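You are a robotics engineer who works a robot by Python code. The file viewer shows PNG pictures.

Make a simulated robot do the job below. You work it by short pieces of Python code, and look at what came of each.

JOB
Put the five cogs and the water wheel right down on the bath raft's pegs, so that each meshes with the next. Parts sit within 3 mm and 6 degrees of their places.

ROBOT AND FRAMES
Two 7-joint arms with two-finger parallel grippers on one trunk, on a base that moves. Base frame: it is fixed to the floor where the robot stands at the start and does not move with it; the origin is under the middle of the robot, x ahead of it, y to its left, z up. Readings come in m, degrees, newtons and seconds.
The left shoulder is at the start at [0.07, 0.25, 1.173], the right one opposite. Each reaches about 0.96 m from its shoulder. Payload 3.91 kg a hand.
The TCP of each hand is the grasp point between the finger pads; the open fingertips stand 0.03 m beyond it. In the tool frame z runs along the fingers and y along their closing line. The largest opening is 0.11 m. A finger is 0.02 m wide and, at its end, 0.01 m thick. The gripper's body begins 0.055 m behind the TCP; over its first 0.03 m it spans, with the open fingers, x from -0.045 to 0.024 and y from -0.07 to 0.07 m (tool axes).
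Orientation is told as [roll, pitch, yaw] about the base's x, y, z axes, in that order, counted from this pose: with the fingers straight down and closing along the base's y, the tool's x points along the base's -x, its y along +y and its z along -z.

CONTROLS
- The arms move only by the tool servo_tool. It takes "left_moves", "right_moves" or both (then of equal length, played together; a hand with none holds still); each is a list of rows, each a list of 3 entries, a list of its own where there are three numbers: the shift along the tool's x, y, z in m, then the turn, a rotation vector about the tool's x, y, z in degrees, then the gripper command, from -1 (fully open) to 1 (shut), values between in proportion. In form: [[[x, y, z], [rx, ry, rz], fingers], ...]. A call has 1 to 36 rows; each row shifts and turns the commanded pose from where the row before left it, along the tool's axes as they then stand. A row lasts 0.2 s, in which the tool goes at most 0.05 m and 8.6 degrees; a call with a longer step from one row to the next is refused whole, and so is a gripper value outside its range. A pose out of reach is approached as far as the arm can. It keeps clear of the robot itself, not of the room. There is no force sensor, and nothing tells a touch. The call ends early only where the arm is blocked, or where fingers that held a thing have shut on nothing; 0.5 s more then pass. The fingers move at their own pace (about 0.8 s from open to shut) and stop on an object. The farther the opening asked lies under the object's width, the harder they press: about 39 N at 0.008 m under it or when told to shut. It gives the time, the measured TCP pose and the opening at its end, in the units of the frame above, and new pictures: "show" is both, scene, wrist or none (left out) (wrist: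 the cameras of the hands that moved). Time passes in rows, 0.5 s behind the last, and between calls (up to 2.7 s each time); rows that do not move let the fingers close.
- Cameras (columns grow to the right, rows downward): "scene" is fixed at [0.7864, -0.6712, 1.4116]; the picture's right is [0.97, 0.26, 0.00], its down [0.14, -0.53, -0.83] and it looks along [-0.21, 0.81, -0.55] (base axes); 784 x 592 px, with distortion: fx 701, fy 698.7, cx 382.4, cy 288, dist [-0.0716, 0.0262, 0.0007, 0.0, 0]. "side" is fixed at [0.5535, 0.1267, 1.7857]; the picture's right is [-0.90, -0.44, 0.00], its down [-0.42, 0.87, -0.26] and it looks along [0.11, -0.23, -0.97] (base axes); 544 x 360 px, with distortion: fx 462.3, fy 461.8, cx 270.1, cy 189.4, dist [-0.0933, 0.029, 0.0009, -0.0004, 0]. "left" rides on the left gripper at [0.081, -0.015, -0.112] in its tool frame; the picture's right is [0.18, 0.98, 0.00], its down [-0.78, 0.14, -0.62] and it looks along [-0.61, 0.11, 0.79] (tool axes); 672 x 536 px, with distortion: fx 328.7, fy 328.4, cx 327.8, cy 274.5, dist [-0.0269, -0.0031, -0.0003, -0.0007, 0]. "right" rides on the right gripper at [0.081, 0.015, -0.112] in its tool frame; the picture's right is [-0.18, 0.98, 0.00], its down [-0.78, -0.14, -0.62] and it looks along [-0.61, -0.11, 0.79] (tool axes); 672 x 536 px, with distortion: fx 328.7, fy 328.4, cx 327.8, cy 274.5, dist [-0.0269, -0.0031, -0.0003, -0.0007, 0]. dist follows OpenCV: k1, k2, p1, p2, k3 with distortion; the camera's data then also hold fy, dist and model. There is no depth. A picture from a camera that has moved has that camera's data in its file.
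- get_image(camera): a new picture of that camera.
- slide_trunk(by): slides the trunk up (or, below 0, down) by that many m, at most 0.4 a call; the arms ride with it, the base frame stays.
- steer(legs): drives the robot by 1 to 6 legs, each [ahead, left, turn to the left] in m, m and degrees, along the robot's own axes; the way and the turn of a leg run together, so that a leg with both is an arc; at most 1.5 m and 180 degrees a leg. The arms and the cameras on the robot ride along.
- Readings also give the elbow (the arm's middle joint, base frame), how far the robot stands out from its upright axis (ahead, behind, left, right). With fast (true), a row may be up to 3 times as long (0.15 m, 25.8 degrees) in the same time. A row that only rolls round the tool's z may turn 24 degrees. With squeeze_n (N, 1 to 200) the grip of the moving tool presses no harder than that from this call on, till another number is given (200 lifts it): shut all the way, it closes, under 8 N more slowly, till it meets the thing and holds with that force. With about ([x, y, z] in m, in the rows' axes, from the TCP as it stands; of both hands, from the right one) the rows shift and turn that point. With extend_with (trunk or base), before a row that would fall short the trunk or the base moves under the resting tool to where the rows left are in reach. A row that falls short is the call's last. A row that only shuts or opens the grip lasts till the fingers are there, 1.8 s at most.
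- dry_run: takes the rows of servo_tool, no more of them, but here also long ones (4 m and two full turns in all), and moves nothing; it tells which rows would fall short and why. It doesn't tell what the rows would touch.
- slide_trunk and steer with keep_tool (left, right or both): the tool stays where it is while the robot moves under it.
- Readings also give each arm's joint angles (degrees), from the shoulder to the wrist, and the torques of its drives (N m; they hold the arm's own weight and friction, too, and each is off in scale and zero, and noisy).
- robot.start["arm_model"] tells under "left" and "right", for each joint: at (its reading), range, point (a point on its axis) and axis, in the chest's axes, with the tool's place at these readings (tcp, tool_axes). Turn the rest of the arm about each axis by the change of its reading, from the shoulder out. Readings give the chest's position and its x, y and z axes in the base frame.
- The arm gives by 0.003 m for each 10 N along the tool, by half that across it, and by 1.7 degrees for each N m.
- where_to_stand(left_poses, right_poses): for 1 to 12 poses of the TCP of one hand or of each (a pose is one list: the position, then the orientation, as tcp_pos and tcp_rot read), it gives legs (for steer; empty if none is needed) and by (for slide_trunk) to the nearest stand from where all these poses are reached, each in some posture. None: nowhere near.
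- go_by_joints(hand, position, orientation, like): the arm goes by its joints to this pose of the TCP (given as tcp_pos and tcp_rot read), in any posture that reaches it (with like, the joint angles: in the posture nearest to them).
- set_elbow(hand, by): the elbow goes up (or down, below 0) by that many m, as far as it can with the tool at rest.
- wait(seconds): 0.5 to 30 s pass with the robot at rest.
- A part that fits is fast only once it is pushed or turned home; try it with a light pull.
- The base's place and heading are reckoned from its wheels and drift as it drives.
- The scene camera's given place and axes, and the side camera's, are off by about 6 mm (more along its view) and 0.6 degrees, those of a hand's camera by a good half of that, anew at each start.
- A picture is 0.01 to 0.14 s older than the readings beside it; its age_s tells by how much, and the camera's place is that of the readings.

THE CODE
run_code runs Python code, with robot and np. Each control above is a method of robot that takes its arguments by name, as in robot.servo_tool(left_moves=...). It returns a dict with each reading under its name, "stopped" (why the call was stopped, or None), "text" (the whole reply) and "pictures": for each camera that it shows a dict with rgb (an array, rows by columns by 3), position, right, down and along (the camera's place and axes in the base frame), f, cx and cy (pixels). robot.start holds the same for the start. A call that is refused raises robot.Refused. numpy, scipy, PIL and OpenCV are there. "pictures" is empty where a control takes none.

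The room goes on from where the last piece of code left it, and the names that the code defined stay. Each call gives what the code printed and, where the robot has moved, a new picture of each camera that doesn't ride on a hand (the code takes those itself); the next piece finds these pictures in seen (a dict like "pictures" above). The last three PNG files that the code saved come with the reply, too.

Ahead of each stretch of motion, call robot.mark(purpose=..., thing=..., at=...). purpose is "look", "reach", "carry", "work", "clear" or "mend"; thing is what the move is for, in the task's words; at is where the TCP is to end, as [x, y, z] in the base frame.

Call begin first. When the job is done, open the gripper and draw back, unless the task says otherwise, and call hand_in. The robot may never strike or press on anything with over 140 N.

Request:
begin()

```text
The code runs in /workdir/runs/start0.
clock: 0.0
left_tcp_pos: [0.5897, 0.2281, 1.1503]
left_tcp_rot: [0.0, 0.1, 0.0]
left_gripper_width: 0.1099
left_joint angles: [90.3, 40.7, -64.6, 96.7, -86.7, 115.3, -123.3]
left_joint torques: [19.67, -1.16, 9.3, -1.77, 0.33, 0.07, 0.24]
left_elbow: [0.3852, 0.4976, 1.1813]
right_tcp_pos: [0.4464, -0.2262, 1.1279]
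right_tcp_rot: [0.0, 0.2, -0.1]
right_gripper_width: 0.1101
right_joint angles: [84.5, 49.8, -57.7, 123.6, -76.8, 115.2, -104.3]
right_joint torques: [16.48, 0.24, 7.81, -1.12, -0.05, 0.17, -0.19]
right_elbow: [0.3411, -0.5436, 1.1579]
trunk travel left (down, up): [-0.608, 0.332]
robot x, y, heading: [0.0048, -0.004, 0.1]
stands out: [0.646, 0.29, 0.581, 0.626]
chest position: [0.0047, 0.0004, 1.1729]
chest axes: [[1.0, 0.0, -0.0039], [0.0, 1.0, 0.0001], [0.0039, -0.0001, 1.0]]
at 0 s; pictures: scene, side
```

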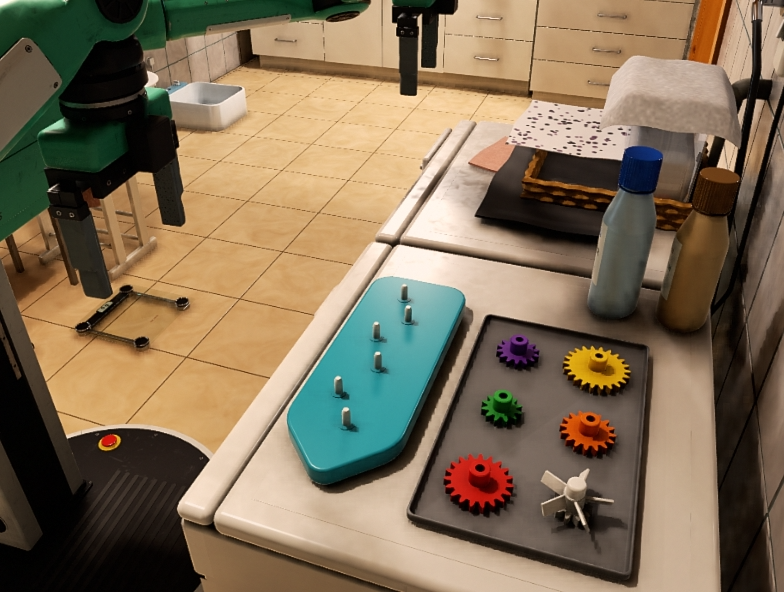

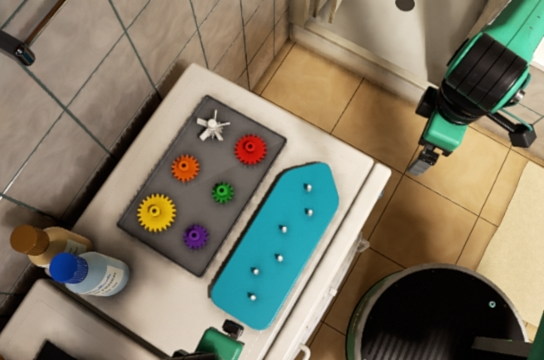

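```python
import cv2, json
from PIL import Image
S=robot.start
print(S.keys())
print({k:v for k,v in S.items() if k not in('pictures','text')})
for k,p in S['pictures'].items(): print(k,{a:b for a,b in p.items() if a!='rgb'}, p['rgb'].shape)
def crop(p,box,s,name):
    rgb=p['rgb'] if isinstance(p,dict) else p
    x0,y0,x1,y1=box
    im=cv2.resize(rgb[y0:y1,x0:x1],None,fx=s,fy=s,interpolation=cv2.INTER_CUBIC)
    Image.fromarray(im).save(name)
crop(S['pictures']['scene'],(270,260,480,500),4,'a.png')
crop(S['pictures']['scene'],(420,310,660,550),4,'b.png')
crop(S['pictures']['side'],(110,85,350,340),4,'c.png')
```

```text
dict_keys(['stopped', 'text', 'clock', 'left_tcp_pos', 'left_tcp_rot', 'left_gripper_width', 'left_joint angles', 'left_joint torques', 'left_elbow', 'right_tcp_pos', 'right_tcp_rot', 'right_gripper_width', 'right_joint angles', 'right_joint torques', 'right_elbow', 'trunk travel left (down, up)', 'robot x, y, heading', 'stands out', 'chest position', 'chest axes', 'pictures', 'arm_model'])
{'stopped': None, 'clock': 0.0, 'left_tcp_pos': [0.5897, 0.2281, 1.1503], 'left_tcp_rot': [0.0, 0.1, 0.0], 'left_gripper_width': 0.1099, 'left_joint angles': [90.3, 40.7, -64.6, 96.7, -86.7, 115.3, -123.3], 'left_joint torques': [19.67, -1.16, 9.3, -1.77, 0.33, 0.07, 0.24], 'left_elbow': [0.3852, 0.4976, 1.1813], 'right_tcp_pos': [0.4464, -0.2262, 1.1279], 'right_tcp_rot': [0.0, 0.2, -0.1], 'right_gripper_width': 0.1101, 'right_joint angles': [84.5, 49.8, -57.7, 123.6, -76.8, 115.2, -104.3], 'right_joint torques': [16.48, 0.24, 7.81, -1.12, -0.05, 0.17, -0.19], 'right_elbow': [0.3411, -0.5436, 1.1579], 'trunk travel left (down, up)': [-0.608, 0.332], 'robot x, y, heading': [0.0048, -0.004, 0.1], 'stands out': [0.646, 0.29, 0.581, 0.626], 'chest position': [0.0047, 0.0004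, 1.1729], 'chest axes': [[1.0, 0.0, -0.0039], [0.0, 1.0, 0.0001], [0.0039, -0.0001, 1.0]], 'arm_model': {'left': {'at': [90.33, 40.69, -64.64, 96.66, -86.75, 115.25, -123.27], 'range': [[-66.0, 170.0], [-23.0, 147.0], [-147.0, 147.0], [2.0, 144.0], [-164.0, 164.0], [-115.0, 115.0], [-172.0, 172.0]], 'point': [[0.0654, 0.1745, 0.0006], [0.0654, 0.2501, 0.0006], [0.1564, 0.3284, 0.0014], [0.3804, 0.4972, 0.0122], [0.4552, 0.4191, 0.0643], [0.5792, 0.2288, 0.1725], [0.5797, 0.2288, 0.1175]], 'axis': [[0.0, -1.0, 0.0001], [-0.0097, 0.0001, 1.0], [-0.7582, -0.652, -0.0073], [0.288, -0.3249, -0.9009], [-0.493, 0.7562, -0.4303], [0.836, 0.5487, 0.0064], [-0.0076, -0.0001, 1.0]], 'slides': [False, False, False, False, False, False, False], 'tcp': [0.5807, 0.2288, -0.0175], 'tool_axes': [[-1.0, -0.0002, -0.0076], [-0.0002, 1.0, 0.0001], [0.0076, 0.0001, -1.0]]}, 'right': {'at': [84.52, 49.84, -57.69, 123.61, -76.82, 115.17, -104.33], 'range': [[-66.0, 170.0], [-23.0, 147.0], [-147.0, 147.0], [2.0, 144.0], [-164.0, 164.0], [-115.0, 115.0], [-172.0, 172.0]], 'point': [[0.0654, -0.1743, 0.0006], [0.0654, -0.2499, 0.0006], [0.1425, -0.3416, -0.0065], [0.3362, -0.5446, -0.0135], [0.3807, -0.4475, 0.0413], [0.4363, -0.2268, 0.1486], [0.4367, -0.2269, 0.0936]], 'axis': [[0.0, -1.0, 0.0001], [-0.0916, -0.0001, -0.9958], [0.6423, -0.7642, -0.059], [-0.3293, -0.3446, 0.8791], [0.221, 0.877, 0.4266], [-0.9689, 0.2474, -0.0067], [0.0068, -0.0002, -1.0]], 'slides': [False, False, False, False, False, False, False], 'tcp': [0.4376, -0.2269, -0.0414], 'tool_axes': [[-1.0, -0.0001, -0.0068], [-0.0001, 1.0, -0.0002], [0.0068, -0.0002, -1.0]]}}}
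scene {'position': array([ 0.7864, -0.6712,  1.4116]), 'right': array([0.9668, 0.2555, 0.    ]), 'down': array([ 0.1407, -0.5324, -0.8347]), 'along': array([-0.2133,  0.807 , -0.5506]), 'f': 701.0, 'cx': 382.4, 'cy': 288.0, 'fy': 698.7, 'dist': array([-0.0716,  0.0262,  0.0007,  0.    ,  0.    ]), 'model': 'radial', 'age_s': 0.093} (592, 784, 3)
right {'position': array([ 0.3653, -0.2128,  1.2386]), 'right': array([ 1.771e-01,  9.842e-01, -2.000e-04]), 'down': array([ 0.7762, -0.1396,  0.6148]), 'along': array([ 0.6051, -0.1091, -0.7886]), 'f': 328.7, 'cx': 327.8, 'cy': 274.5, 'fy': 328.4, 'dist': array([-0.0269, -0.0031, -0.0003, -0.0007,  0.    ]), 'model': 'radial', 'age_s': 0.051} (536, 672, 3)
left {'position': array([0.5089, 0.2115, 1.2627]), 'right': array([-0.1782,  0.984 , -0.0011]), 'down': array([0.7756, 0.1412, 0.6152]), 'along': array([ 0.6055,  0.1086, -0.7884]), 'f': 328.7, 'cx': 327.8, 'cy': 274.5, 'fy': 328.4, 'dist': array([-0.0269, -0.0031, -0.0003, -0.0007,  0.    ]), 'model': 'radial', 'age_s': 0.048} (536, 672, 3)
side {'position': array([0.5535, 0.1267, 1.7857]), 'right': array([-0.8996, -0.4366,  0.    ]), 'down': array([-0.4215,  0.8685, -0.2608]), 'along': array([ 0.1139, -0.2347, -0.9654]), 'f': 462.3, 'cx': 270.1, 'cy': 189.4, 'fy': 461.8, 'dist': array([-0.0933,  0.029 ,  0.0009, -0.0004,  0.    ]), 'model': 'radial', 'age_s': 0.11} (360, 544, 3)
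at 0 s; pictures: a.png, b.png, c.png
```

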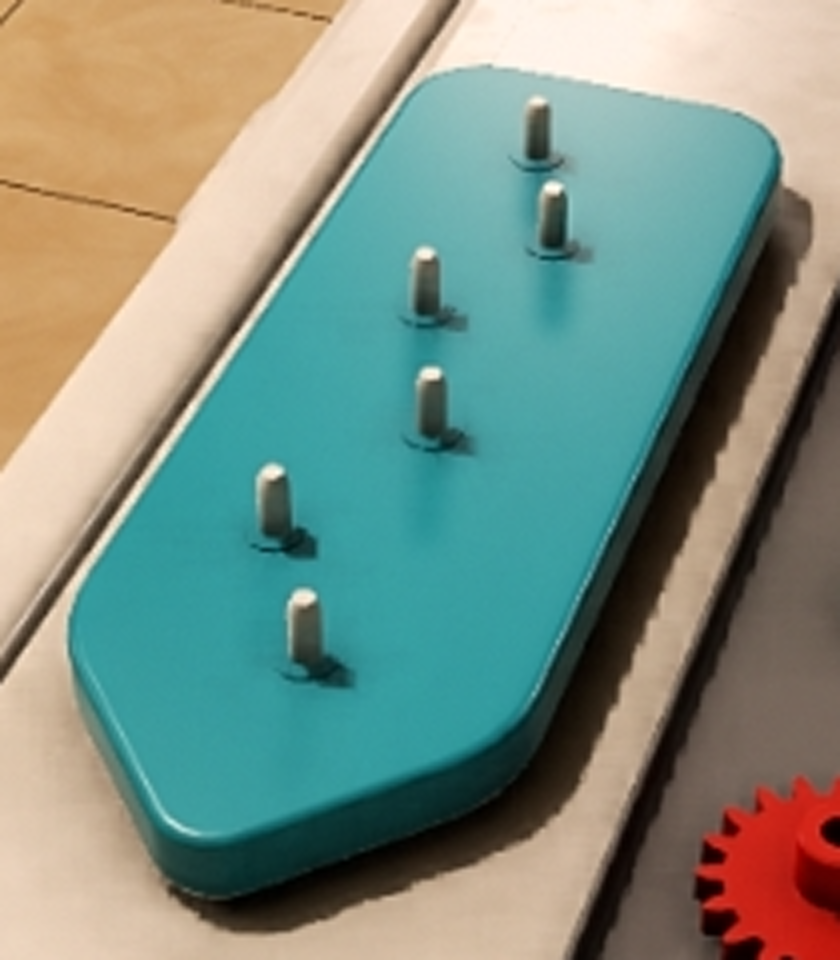

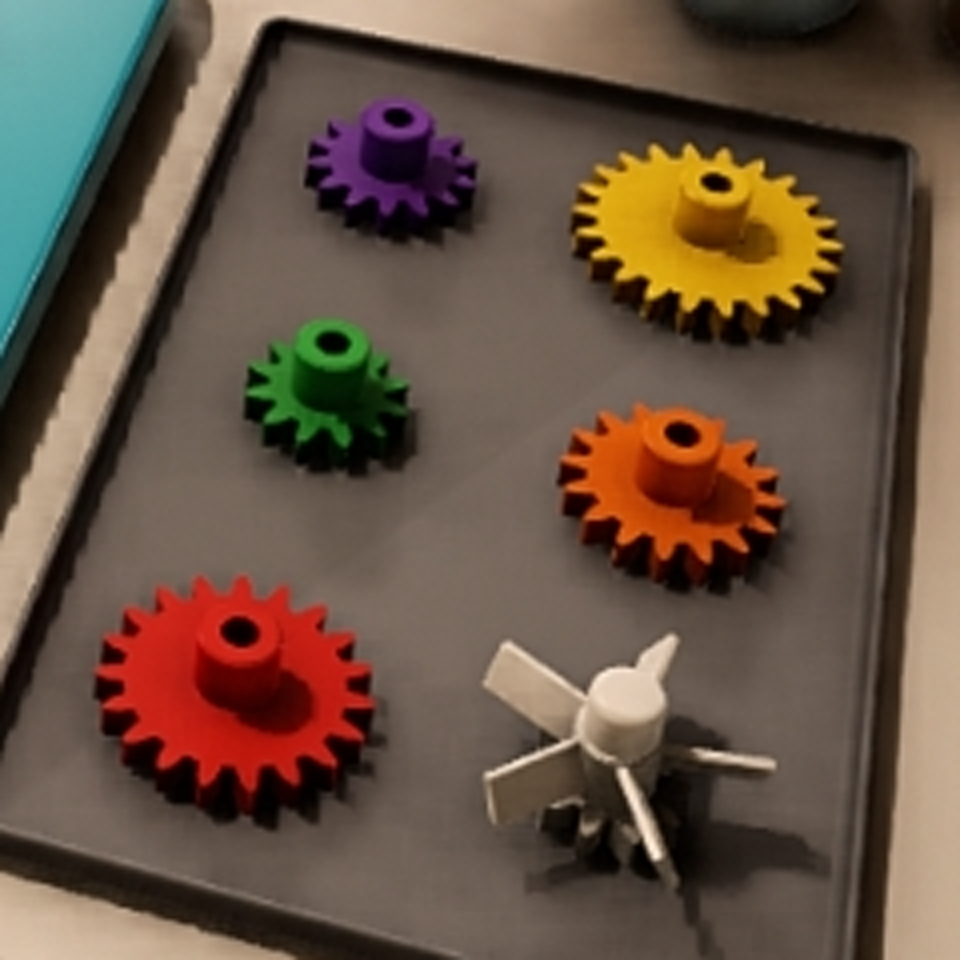

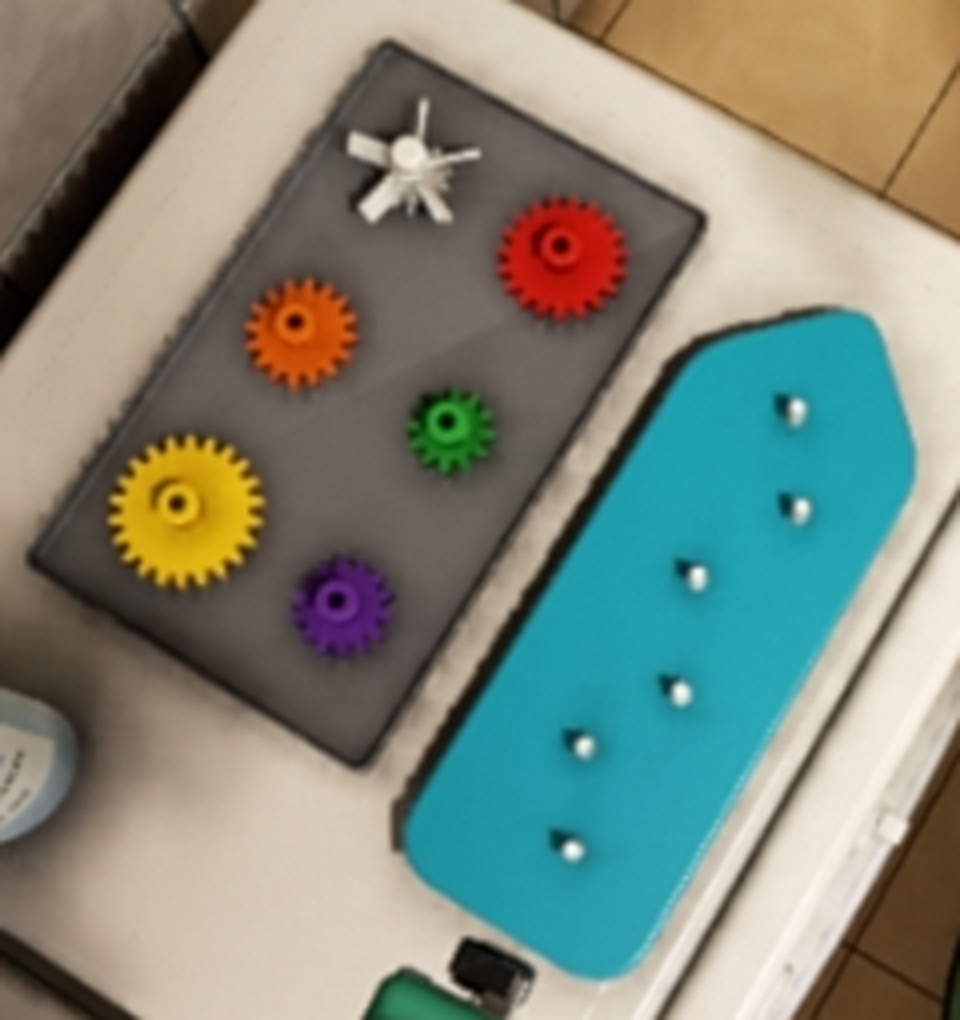

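```python
P=S['pictures']
Image.fromarray(P['left']['rgb']).resize((1344,1072),Image.BICUBIC).save('a.png')
Image.fromarray(P['right']['rgb']).resize((1344,1072),Image.BICUBIC).save('b.png')
def K(p): return np.array([[p['f'],0,p['cx']],[0,p['fy'],p['cy']],[0,0,1.]])
def Rc(p):
    M=np.array([p['right'],p['down'],p['along']],float).T
    u,s,vt=np.linalg.svd(M); return u@vt
def ray(p,uv):
    n=cv2.undistortPointsIter(np.array(uv,float).reshape(-1,1,2),K(p),np.array(p['dist'],float),None,None,(3,50,1e-10)).reshape(-1,2)
    d=np.c_[n,np.ones(len(n))]@Rc(p).T
    return np.squeeze(d/np.linalg.norm(d,axis=1)[:,None])
def proj(p,X):
    Xc=(np.array(X,float).reshape(-1,3)-p['position'])@Rc(p)
    uv,_=cv2.projectPoints(Xc,np.zeros(3),np.zeros(3),K(p),np.array(p['dist'],float))
    return np.squeeze(uv)
def onz(p,uv,z):
    d=ray(p,uv); o=np.array(p['position'])
    return o+d*((z-o[2])/d[...,2:3])
def tri(obs):
    A=np.zeros((3,3));b=np.zeros(3)
    for p,uv in obs:
        d=ray(p,uv);M=np.eye(3)-np.outer(d,d);A+=M;b+=M@p['position']
    X=np.linalg.solve(A,b)
    return X,[np.round(proj(p,X)-uv,1) for p,uv in obs]
def un(pt,o,s): return (np.array(pt,float)+.5)/s-.5+np.array(o)
sc_peg=[un(x,(270,260),4) for x in [(304,595),(273,469),(431,372),(426,252),(553,186),(538,101)]]
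sd_peg=[un(x,(110,85),4) for x in [(796,408),(800,507),(697,574),(680,691),(584,744),(572,848)]]
names=['purple','yellow','green','orange','red','wheel']
sc_h=[un(x,(420,310),4) for x in [(397,117),(716,182),(332,342),(683,433),(239,631),(627,694)]]
sd_h=[un(x,(110,85),4) for x in [(337,600),(177,503),(448,422),(296,322),(561,246),(408,152)]]
pegs0=[];hub0={}
for a,b in zip(sc_peg,sd_peg):
    X,r=tri([(P['scene'],a),(P['side'],b)]);pegs0.append(X);print(X.round(4),r)
pegs0=np.array(pegs0);print(np.linalg.norm(np.diff(pegs0[:,:2],axis=0),axis=1))
for n,a,b in zip(names,sc_h,sd_h):
    X,r=tri([(P['scene'],a),(P['side'],b)]);hub0[n]=X;print(n,X.round(4),r)
```

```text
[ 0.5971 -0.1324  0.8769] [array([-4.4, -0. ]), array([-2.3, -0.3])]
[ 0.5735 -0.0859  0.8787] [array([-4. , -0.1]), array([-2.3, -0.3])]
[ 0.6059 -0.0323  0.8798] [array([-4.3,  0. ]), array([-2.6, -0.5])]
[0.5887 0.024  0.8817] [array([-4.3,  0. ]), array([-2.8, -0.5])]
[0.6197 0.0676 0.8834] [array([-4.5,  0.2]), array([-3. , -0.6])]
[0.6032 0.1146 0.8845] [array([-4.5,  0.1]), array([-3.2, -0.7])]
[0.05217643 0.06255726 0.05895414 0.05350477 0.04979611]
purple [0.7665 0.0562 0.8654] [array([-5.9,  0.6]), array([-3.5, -1.1])]
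yellow [0.8655 0.0477 0.8649] [array([-6.7,  1. ]), array([-3.7, -1.5])]
green [ 0.7592 -0.0515  0.8621] [array([-6.1,  0.5]), array([-3.3, -1. ])]
orange [ 0.8579 -0.0655  0.862 ] [array([-7.3,  0.9]), array([-3.6, -1.4])]
red [ 0.7497 -0.1648  0.8591] [array([-6.1,  0.4]), array([-2.9, -0.8])]
wheel [ 0.8458 -0.1737  0.8718] [array([-7.3,  0.7]), array([-3.1, -1.2])]
at 0 s; pictures: a.png, b.png
```

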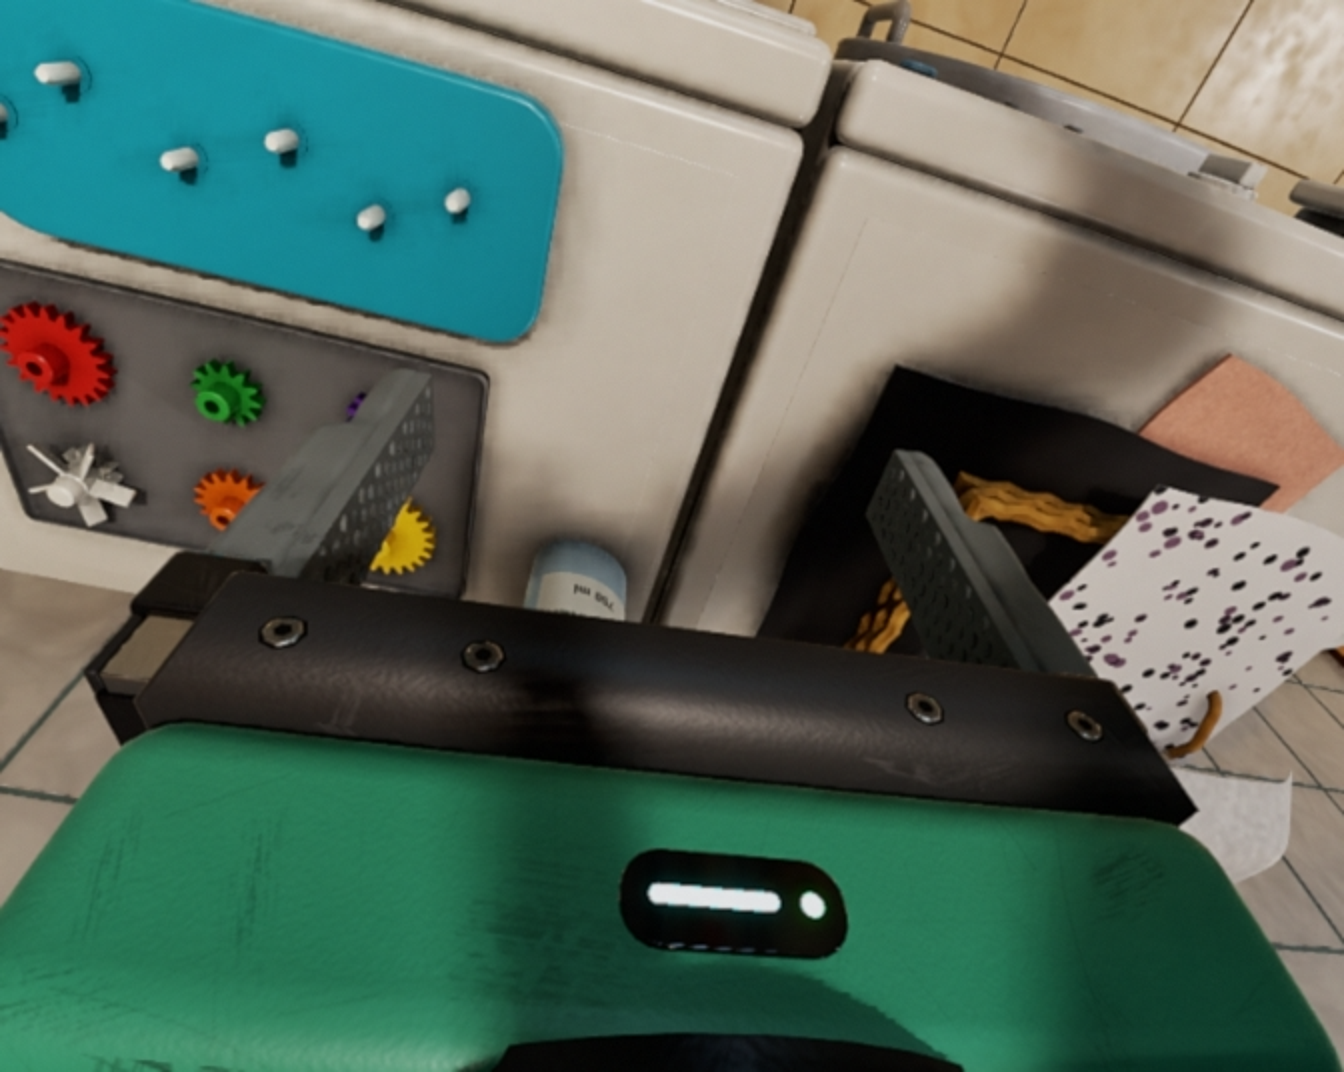

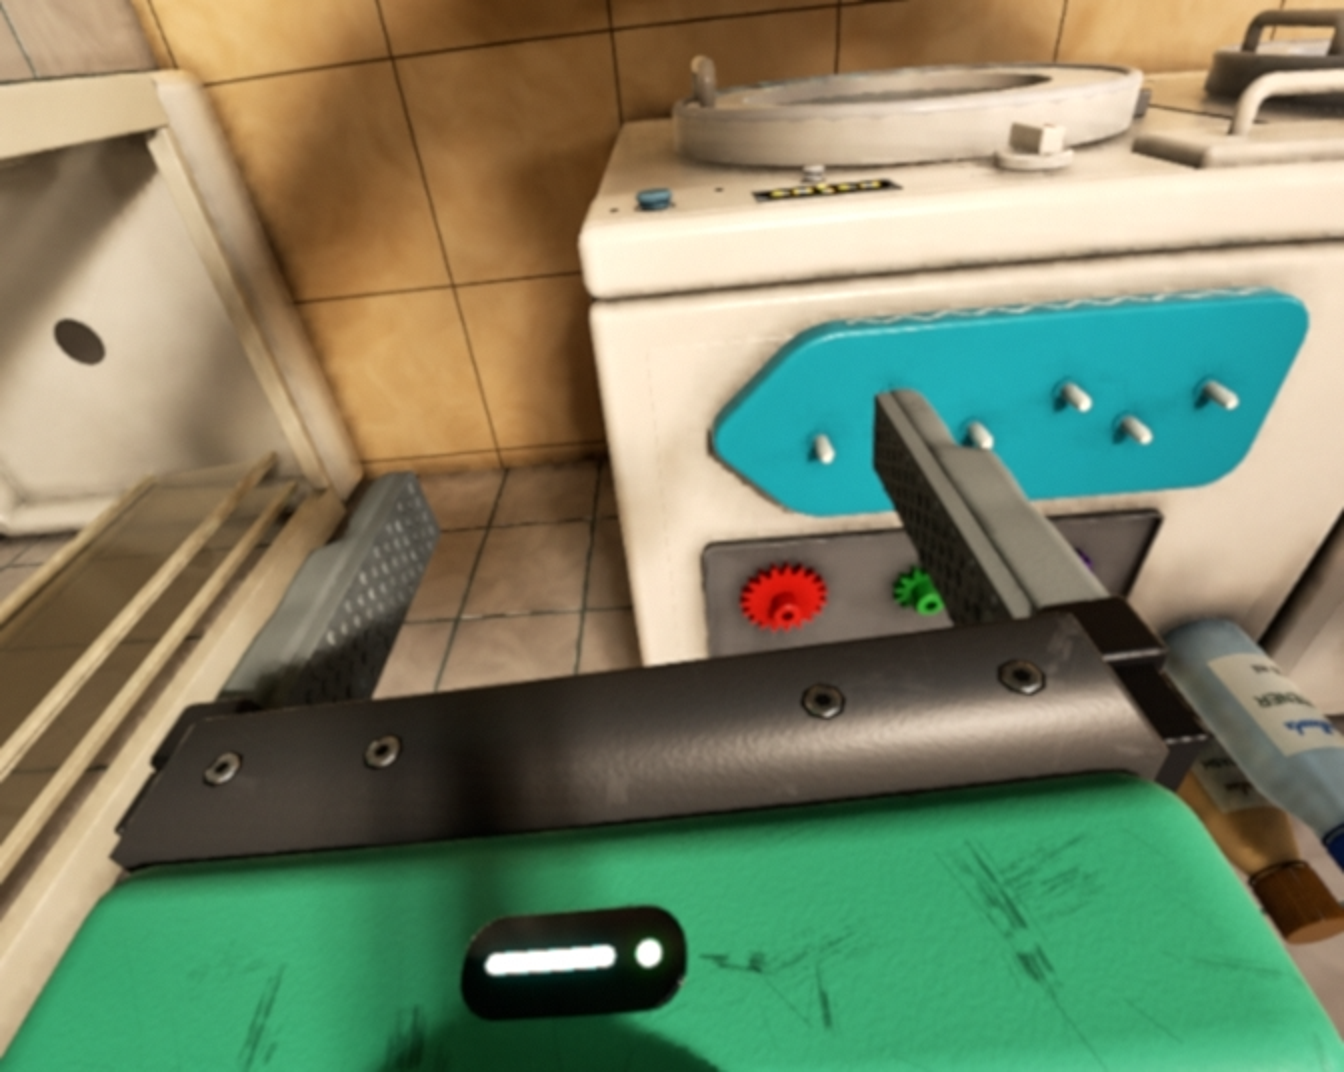

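```python
from scipy.optimize import least_squares
from scipy.spatial.transform import Rotation as Rot
L=lambda x,y:un((x,y),(0,0),2)
obs=[]
for i in range(6):
    obs+= [('scene','p%d'%i,sc_peg[i]),('side','p%d'%i,sd_peg[i]),('scene',names[i],sc_h[i]),('side',names[i],sd_h[i])]
obs+=[('left','p1',L(41,73)),('left','p2',L(167,161)),('left','p3',L(272,142)),('left','p4',L(365,220)),('left','p5',L(453,203)),('left','red',L(36,368)),('left','green',L(211,407)),('left','orange',L(223,520)),('left','wheel',L(59,494))]
obs+=[('right','p0',L(826,457)),('right','p2',L(986,443)),('right','p3',L(1085,404)),('right','p4',L(1146,437)),('right','p5',L(1232,402)),('right','red',L(788,615)),('right','green',L(931,605))]
def adj(p,d):
    q=dict(p);R=Rot.from_rotvec(d[3:6]).as_matrix()@Rc(p)
    q['position']=np.array(p['position'])+d[:3];q['right'],q['down'],q['along']=R.T
    return q
cams=['scene','side','left','right'];pts=['p%d'%i for i in range(6)]+names
def unpack(x):
    C={c:adj(P[c],x[6*i:6*i+6]) for i,c in enumerate(cams)}
    X={n:np.r_[x[24+2*i:26+2*i],x[48] if i<6 else (x[49] if i<11 else x[50])] for i,n in enumerate(pts)}
    return C,X
def res(x):
    C,X=unpack(x)
    r=[(proj(C[c],X[n])-uv)/0.5 for c,n,uv in obs]
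    for i in range(4):
        s=1 if i<2 else .55
        r+=[x[6*i:6*i+3]/(.004*s),x[6*i+3:6*i+6]/(np.radians(.4)*s)]
    return np.concatenate(r)
x0=np.r_[np.zeros(24),pegs0[:,:2].ravel(),np.array([hub0[n][:2] for n in names]).ravel(),.88,.862,.87]
o=least_squares(res,x0,x_scale=.001)
C0,X0=unpack(o.x);print(o.cost,np.round(o.x[:24].reshape(4,6)*[1e3,1e3,1e3,57.3,57.3,57.3],2))
for n in pts:print(n,X0[n].round(4))
print(np.round(o.fun[:2*len(obs)]*.5,1))
pg=np.array([X0['p%d'%i] for i in range(6)]);print(np.linalg.norm(np.diff(pg,axis=0),axis=1))
def topview(p,c,z,half=.05,n=400):
    # picture: right = +x, up = +y
    g=np.linspace(-half,half,n);xx,yy=np.meshgrid(c[0]+g,c[1]-g)
    uv=proj(p,np.c_[xx.ravel(),yy.ravel(),np.full(n*n,z)]).reshape(n,n,2).astype(np.float32)
    return cv2.remap(p['rgb'],uv[...,0],uv[...,1],cv2.INTER_CUBIC)
def grid(ims,k=3):
    ims=list(ims)
    while len(ims)%k: ims.append(np.zeros_like(ims[0]))
    return np.vstack([np.hstack(ims[i:i+k]) for i in range(0,len(ims),k)])
def gam(im,g=.7): return (255*(im/255.)**g).astype(np.uint8)
for c,f in zip(cams[:3],'abc'):
    Image.fromarray(gam(grid([topview(C0[c],X0[n],X0['red'][2]-.018) for n in names]))).save(f+'.png')
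```

```text
12.61375933884969 [[-2.28  1.23 -4.01 -0.82  0.18  0.45]
 [-1.16  1.01  7.15 -0.15 -0.04  0.28]
 [ 1.69 -1.87 -1.41 -0.09  0.02 -0.1 ]
 [-0.65  1.19  0.46  0.04  0.03  0.04]]
p0 [ 0.5941 -0.1406  0.8674]
p1 [ 0.5697 -0.0936  0.8674]
p2 [ 0.6019 -0.0387  0.8674]
p3 [0.584  0.019  0.8674]
p4 [0.6149 0.064  0.8674]
p5 [0.598  0.1121 0.8674]
purple [0.7639 0.0531 0.8506]
yellow [0.8639 0.0453 0.8506]
green [ 0.7573 -0.057   0.8506]
orange [ 0.8568 -0.07    0.8506]
red [ 0.7481 -0.1712  0.8506]
wheel [ 0.8444 -0.1799  0.8634]
[ 0.   0.   0.1 -0.3 -0.   0.1 -0.1  0.1 -0.   0.2  0.3 -0.2  0.   0.1
  0.1  0.1  0.  -0.1  0.2 -0.1  0.2 -0.  -0.2 -0.2 -0.1 -0.1  0.   0.1
 -0.1  0.2 -0.2 -0.1 -0.1  0.2  0.1  0.3  0.3 -0.5 -0.2  0.1 -0.1  0.
 -0.2  0.3 -0.2  0.1  0.2 -0.1  0.2  0.  -0.1  0.1  0.   0.1 -0.2  0.2
 -0.2  0.1 -0.6 -0.2  0.3 -0.5  0.2 -0.2  0.1  0.4  0.2 -0.   0.2  0.1
 -0.1 -0.   0.1 -0.  -0.  -0.1 -0.   0.1 -0.3 -0. ]
[0.05303001 0.06362789 0.06039119 0.0546454  0.05103318]
at 0 s; pictures: a.png, b.png, c.png
```

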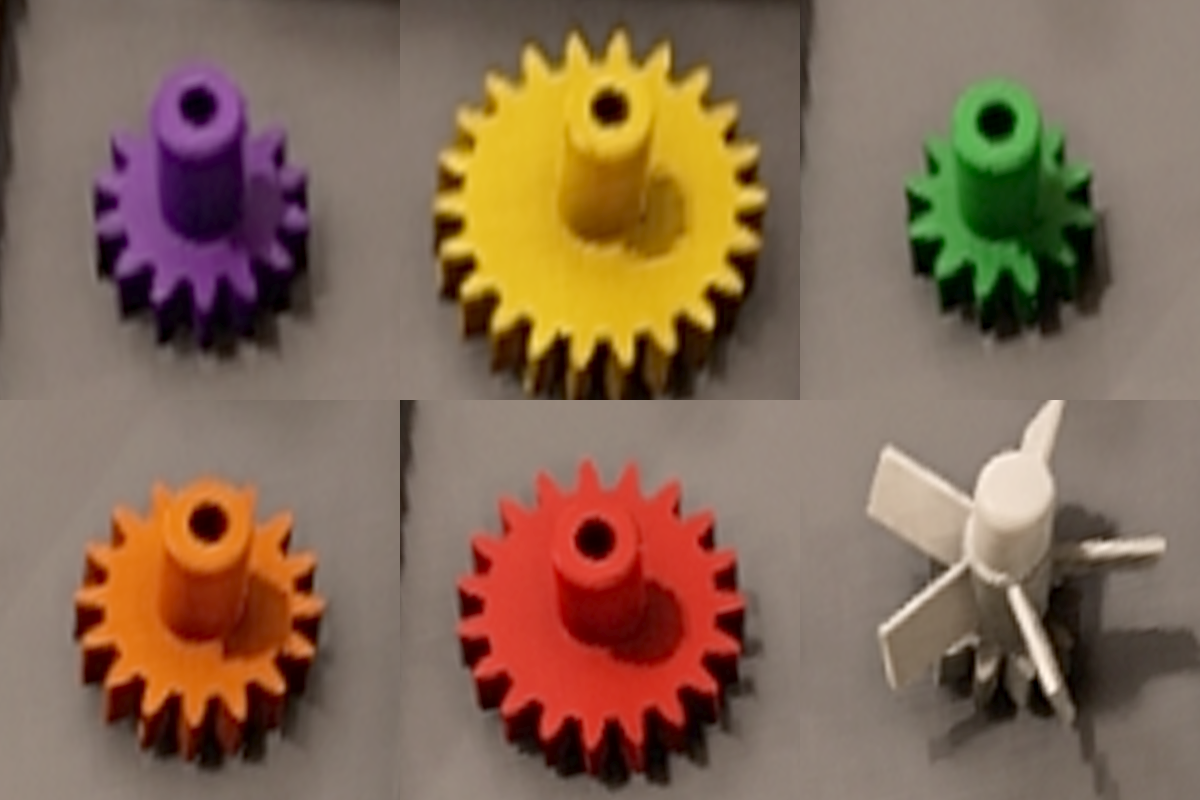

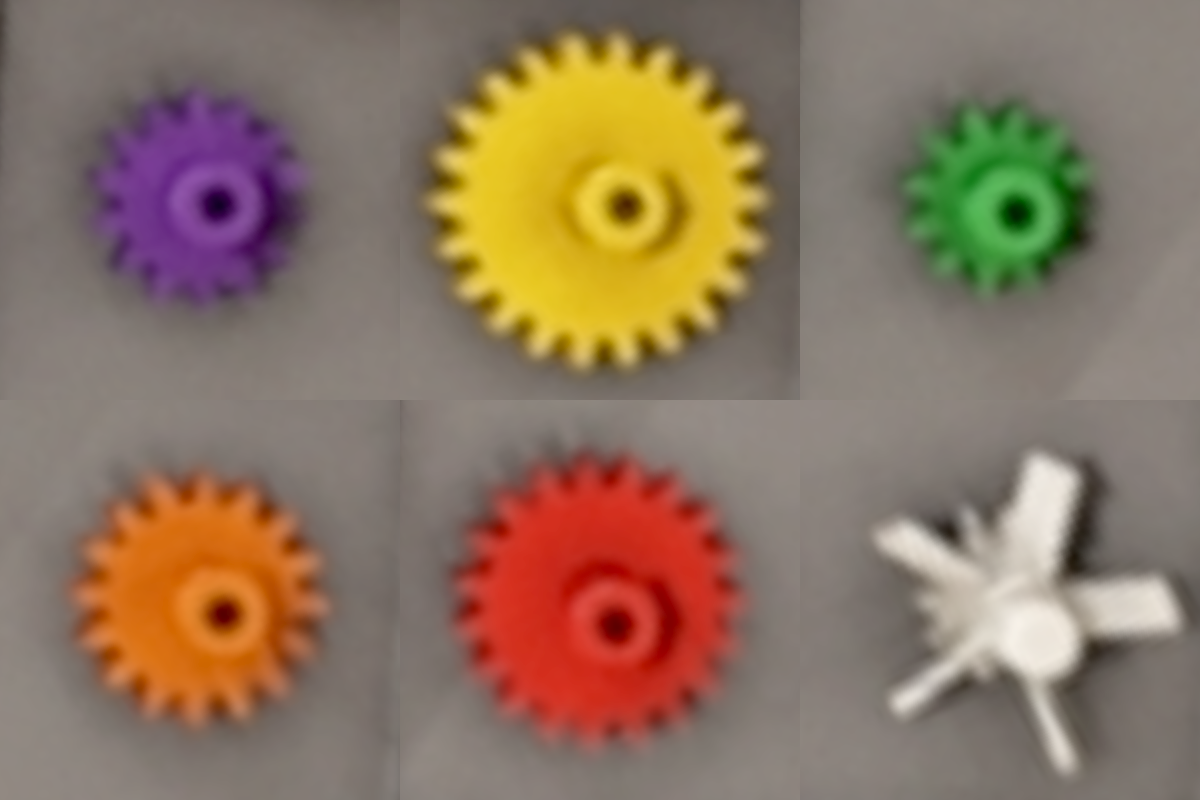

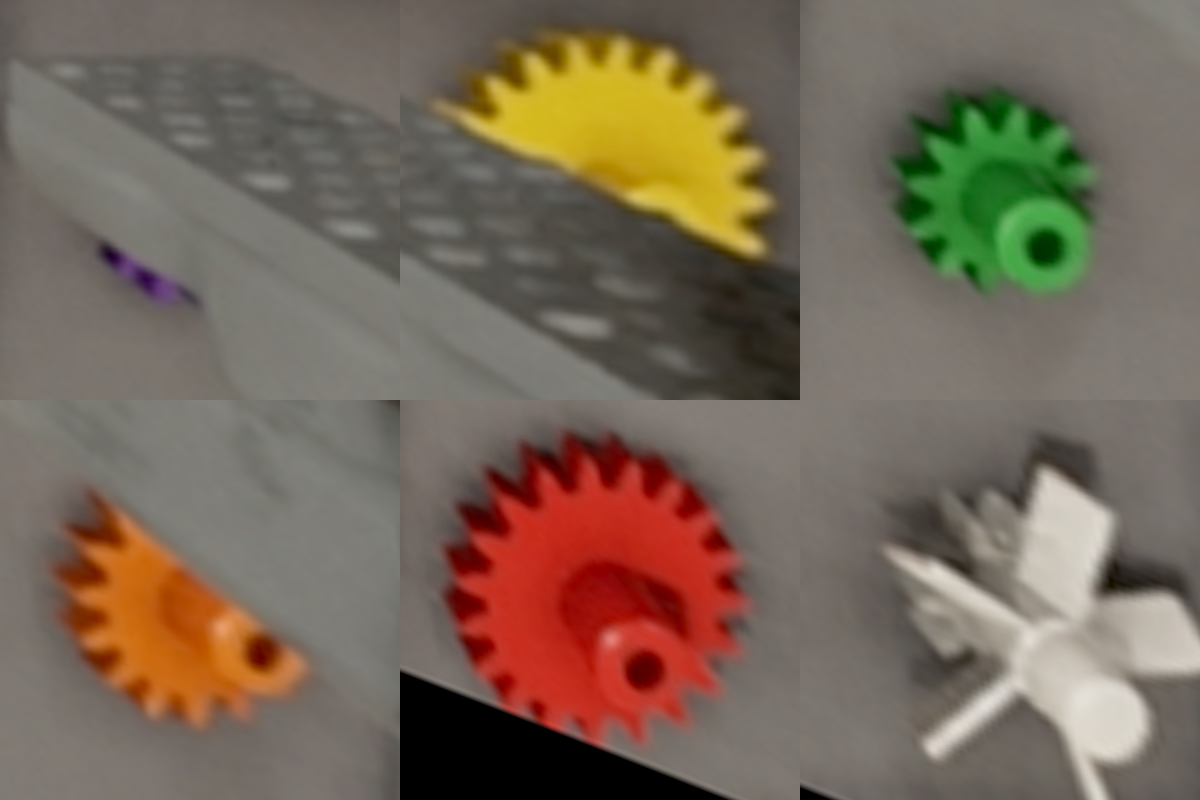

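```python
from scipy.ndimage import map_coordinates
def samp(p,X):
    uv=proj(p,X).reshape(-1,2)
    return np.stack([map_coordinates(p['rgb'][...,k].astype(float),[uv[:,1],uv[:,0]],order=1,mode='nearest') for k in range(3)],-1)
Rtip={'purple':.027,'yellow':.043,'green':.024,'orange':.0318,'red':.036}
th=np.linspace(0,2*np.pi,720,endpoint=False)
for n in Rtip:
  for c in ['side','scene']:
    r=Rtip[n]-.004
    v=samp(C0[c],np.c_[X0[n][0]+r*np.cos(th),X0[n][1]+r*np.sin(th),np.full(720,.8326)]).max(1)
    F=np.fft.rfft(v);k=np.argsort(-abs(F[8:35]))[:3]+8
    print(n,c,k,abs(F[k]).round(),np.degrees(-np.angle(F[k[0]])/k[0]).round(1))
crop(gam(P['scene']['rgb'],.6),(530,460,630,545),10,'a.png')
crop(gam(P['left']['rgb'],1),(0,205,90,280),10,'b.png')
crop(gam(P['scene']['rgb'],1),(315,365,385,440),12,'c.png')
```

```text
purple side [14 13  9] [4380. 1231. 1030.] -10.7
purple scene [14 13 12] [10171.  7505.  4619.] -10.5
yellow side [22 23  9] [18495.  1962.  1484.] 1.2
yellow scene [22 23 24] [29238.  4835.  3118.] 1.3
green side [12 11  8] [6404. 1938.  906.] -10.8
green scene [12  8 11] [13051.  6966.  4977.] -10.5
orange side [16 10  9] [10936.  1511.   927.] -2.5
orange scene [16 15 17] [24165.  6956.  6801.] -2.6
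red side [19 18 20] [6218. 3258. 1921.] 1.1
red scene [19 20 17] [23062. 11237.  3577.] 1.1
at 0 s; pictures: a.png, b.png, c.png
```

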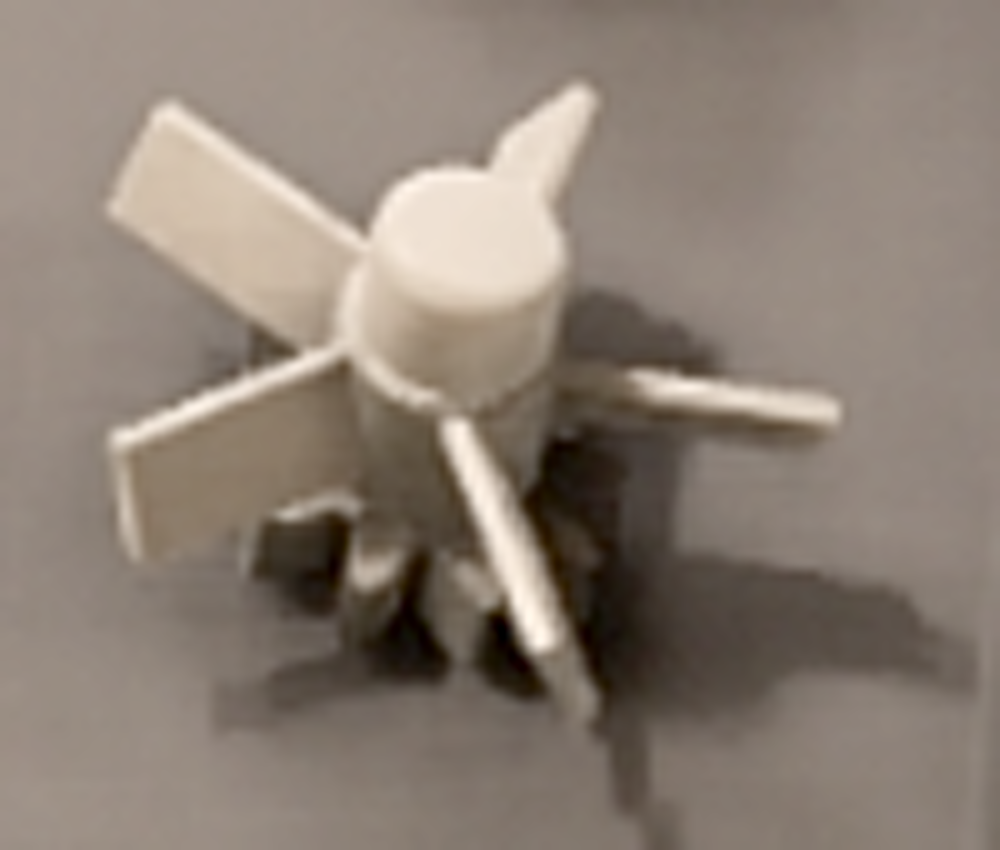

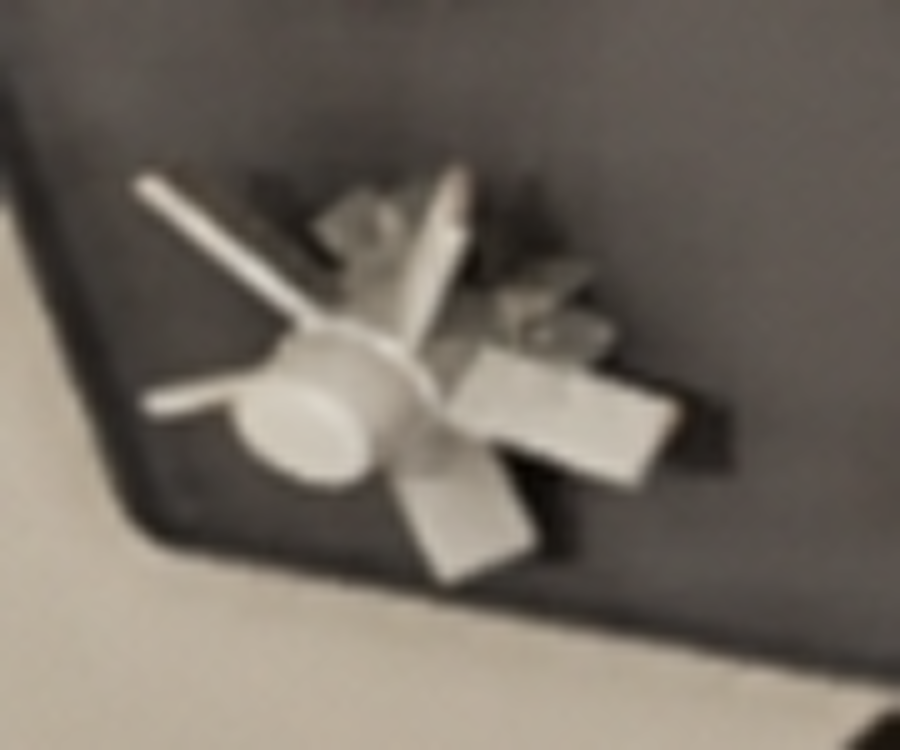

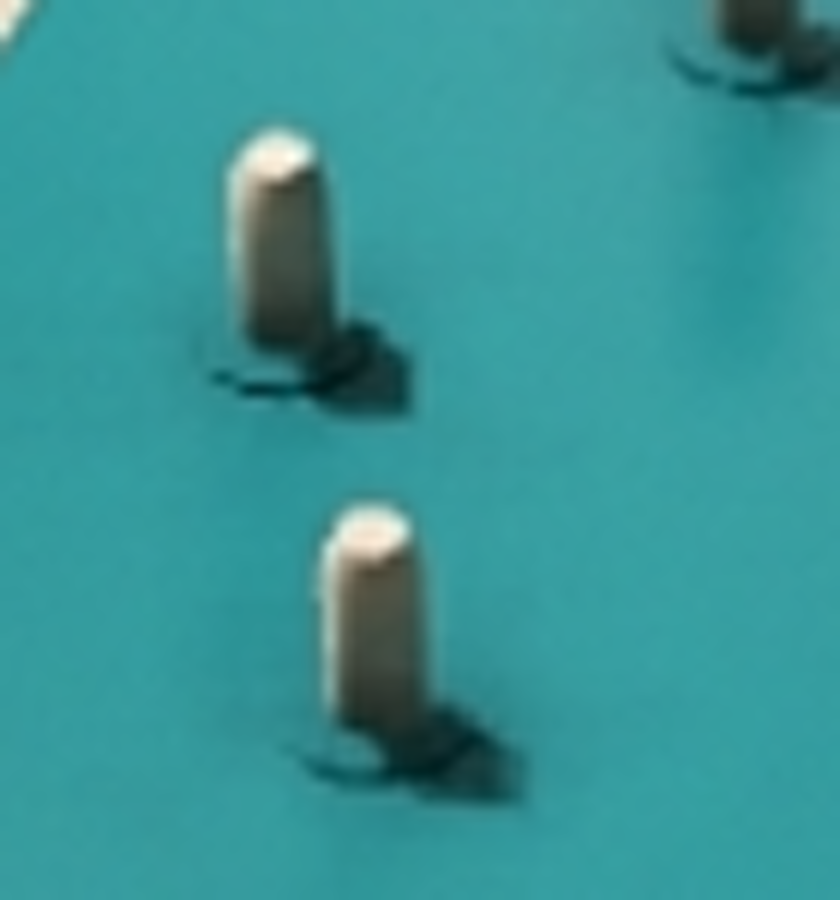

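```python
NT={'purple':14,'yellow':22,'green':12,'orange':16,'red':19,'wheel':10}
order=['orange','purple','yellow','green','red','wheel']
print('washer corner',onz(C0['scene'],(180,510),.818),onz(C0['scene'],(372,242),.818),onz(C0['side'],(391,171),.818))
print('bottles',tri([(C0['scene'],(643,152)),(C0['side'],(64,267))]),tri([(C0['scene'],(720,175)),(C0['side'],(25,238))]))
print('wall',onz(C0['scene'],(718,500),.818))
print('scale',onz(C0['scene'],(142,345),0.01),onz(C0['scene'],(183,303),0.01),onz(C0['scene'],(83,328),0.01))
print('door handle',tri([(C0['right'],L(703,62)),(C0['side'],(367,245))]))
for z in (.15,.2,.25,.3):
    print(z,[onz(C0['side'],u,z)[:2].round(3) for u in [(348,335),(360,298),(390,273),(430,264),(480,275),(515,310)]],[onz(C0['scene'],u,z)[:2].round(3) for u in [(70,435),(130,425),(180,433),(210,455)]])
poses=[[*X0[n][:2],.866,0,0,0] for n in names]+[[*X0['p%d'%i][:2],.92,0,0,0] for i in range(6)]
print(robot.where_to_stand(right_poses=poses))
print(robot.where_to_stand(left_poses=poses))
# raft deck height
for i,u in enumerate([(306,660),(275,532),(432,432),(427,310),(553,242),(538,155)]):
    uv=un(u,(270,260),4);zs=np.linspace(.83,.86,301)
    e=[np.linalg.norm(proj(C0['scene'],np.r_[X0['p%d'%i][:2],z])-uv) for z in zs];print(i,zs[np.argmin(e)],min(e))
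Image.fromarray(P['side']['rgb']).resize((1360,900),Image.BICUBIC).save('a.png')
```

```text
washer corner [ 0.45727468 -0.28011546  0.818     ] [0.49898632 0.29468137 0.818     ] [ 0.44653409 -0.2682755   0.818     ]
bottles (array([0.88269296, 0.20967341, 1.0557706 ]), [array([-0.9,  0.3]), array([-0.7, -0.3])]) (array([0.97788675, 0.20099571, 1.03932571]), [array([-1.7,  0.6]), array([-1.1, -0.5])])
wall [ 0.99544097 -0.12566107  0.818     ]
scale [-0.42693211  0.80475013  0.01      ] [-0.41260188  1.04979041  0.01      ] [-0.66905071  0.83308714  0.01      ]
door handle (array([ 0.3853396 , -0.16998679,  0.47039405]), [array([-0.2,  0.8]), array([0.3, 0.4])])
0.15 [array([0.281, 0.072]), array([ 0.294, -0.061]), array([ 0.233, -0.187]), array([ 0.114, -0.279]), array([-0.065, -0.322]), array([-0.224, -0.261])] [array([-0.29 ,  0.292]), array([-0.163,  0.363]), array([-0.027,  0.372]), array([0.078, 0.326])]
0.2 [array([0.29 , 0.073]), array([ 0.302, -0.055]), array([ 0.243, -0.177]), array([ 0.128, -0.267]), array([-0.047, -0.308]), array([-0.201, -0.249])] [array([-0.247,  0.253]), array([-0.125,  0.322]), array([0.005, 0.331]), array([0.106, 0.287])]
0.25 [array([0.298, 0.075]), array([ 0.31 , -0.049]), array([ 0.252, -0.168]), array([ 0.141, -0.254]), array([-0.028, -0.294]), array([-0.177, -0.237])] [array([-0.205,  0.215]), array([-0.088,  0.281]), array([0.037, 0.289]), array([0.134, 0.247])]
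0.3 [array([0.306, 0.077]), array([ 0.318, -0.044]), array([ 0.262, -0.158]), array([ 0.154, -0.242]), array([-0.009, -0.281]), array([-0.153, -0.225])] [array([-0.162,  0.177]), array([-0.05,  0.24]), array([0.07 , 0.248]), array([0.162, 0.208])]
{'stopped': None, 'text': 'legs: [[0.075, 0.075, 0.0], [0.0, 0.0, 30.0]]\nby: 0.0', 'legs': [[0.075, 0.075, 0.0], [0.0, 0.0, 30.0]], 'by': 0.0, 'pictures': {}}
{'stopped': None, 'text': 'legs: [[0.075, -0.15, 0.0], [0.0, 0.0, -30.0]]\nby: 0.0', 'legs': [[0.075, -0.15, 0.0], [0.0, 0.0, -30.0]], 'by': 0.0, 'pictures': {}}
0 0.8423999999999999 0.33596883352430357
1 0.8431 0.3516336101849409
2 0.8432999999999999 0.04113670172482238
3 0.8436 0.1279193692752768
4 0.8446 0.31841189291823063
5 0.8446 0.26370011701154894
at 0 s; pictures: scene, side, a.png
```

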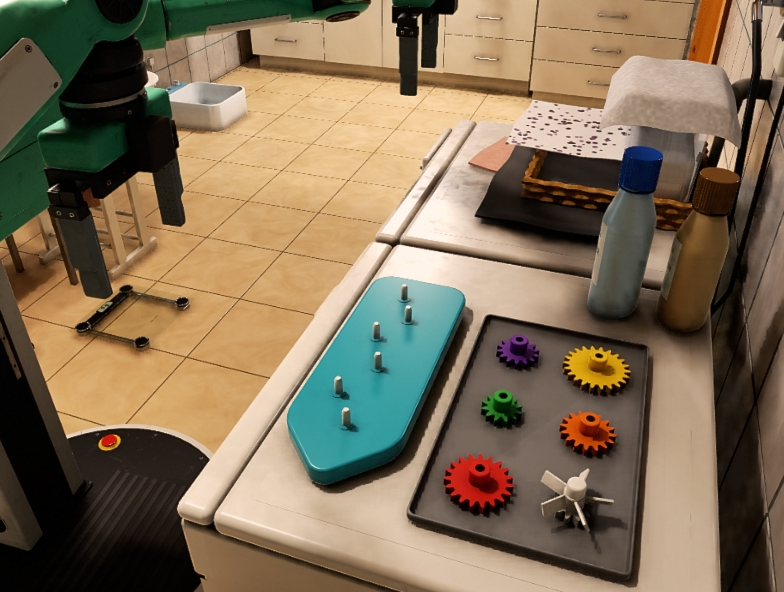

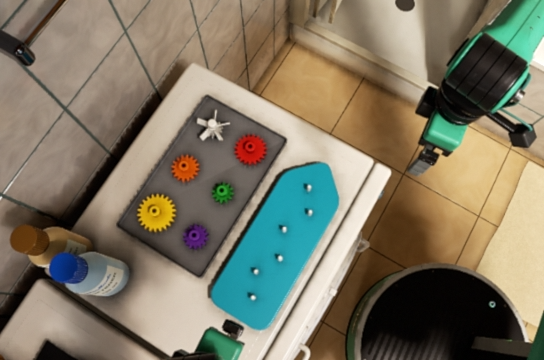

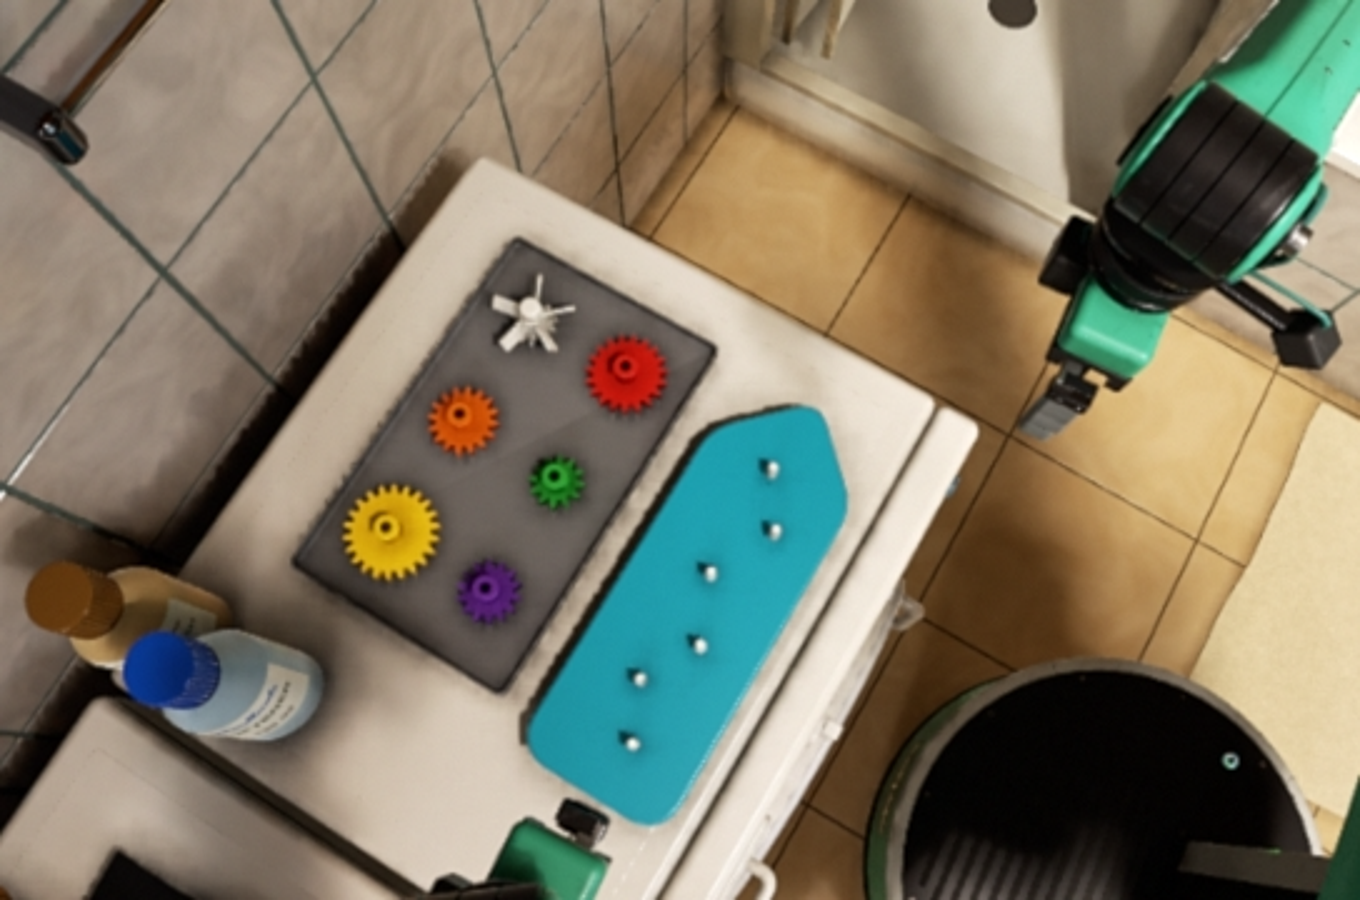

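```python
R0=np.diag([-1.,1,-1])
def Rtool(rot): return Rot.from_euler('xyz',rot,degrees=True).as_matrix()@R0
def show(r):
    print({k:r[k] for k in ['stopped','clock','right_tcp_pos','right_tcp_rot','right_gripper_width','right_joint angles','right_joint torques','right_elbow','chest position','robot x, y, heading'] if k in r})
robot.mark(purpose='reach',thing='orange cog',at=[0.565,0.05,1.128])
r=robot.steer(legs=[[0.075,0.05,25]]);show(r)
last=r
g=robot.get_image(camera='right');print(g.keys());
V={}
V['a']=g['pictures']['right'];V['a']['st']=r
for st,p in [(S,P['right']),(r,V['a'])]:
    Rt=Rtool(st['right_tcp_rot']);print(Rt.T@(p['position']-st['right_tcp_pos']),(Rt.T@Rc(p)).T.round(4))
Image.fromarray(V['a']['rgb']).resize((1344,1072),Image.BICUBIC).save('a.png')
```

```text
{'stopped': None, 'clock': 2.1, 'right_tcp_pos': [0.5631, 0.0469, 1.128], 'right_tcp_rot': [0.0, 0.2, 24.9], 'right_gripper_width': 0.1101, 'right_joint angles': [84.5, 49.9, -57.7, 123.6, -76.8, 115.2, -104.4], 'right_joint torques': [16.74, -0.01, 7.36, -0.54, 0.11, 0.21, -0.1], 'right_elbow': [0.6017, -0.287, 1.1559], 'chest position': [0.067, 0.0675, 1.1719], 'robot x, y, heading': [0.062, 0.0654, 24.9]}
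dict_keys(['stopped', 'text', 'taken', 'pictures'])
[ 0.08150918  0.01325843 -0.11041615] [[-1.754e-01  9.845e-01 -4.000e-04]
 [-7.743e-01 -1.382e-01 -6.176e-01]
 [-6.080e-01 -1.080e-01  7.865e-01]]
[ 0.08147593  0.01459933 -0.11011627] [[-1.808e-01  9.835e-01  9.000e-04]
 [-7.744e-01 -1.418e-01 -6.166e-01]
 [-6.064e-01 -1.122e-01  7.872e-01]]
at 2 s; pictures: scene, side, a.png
```

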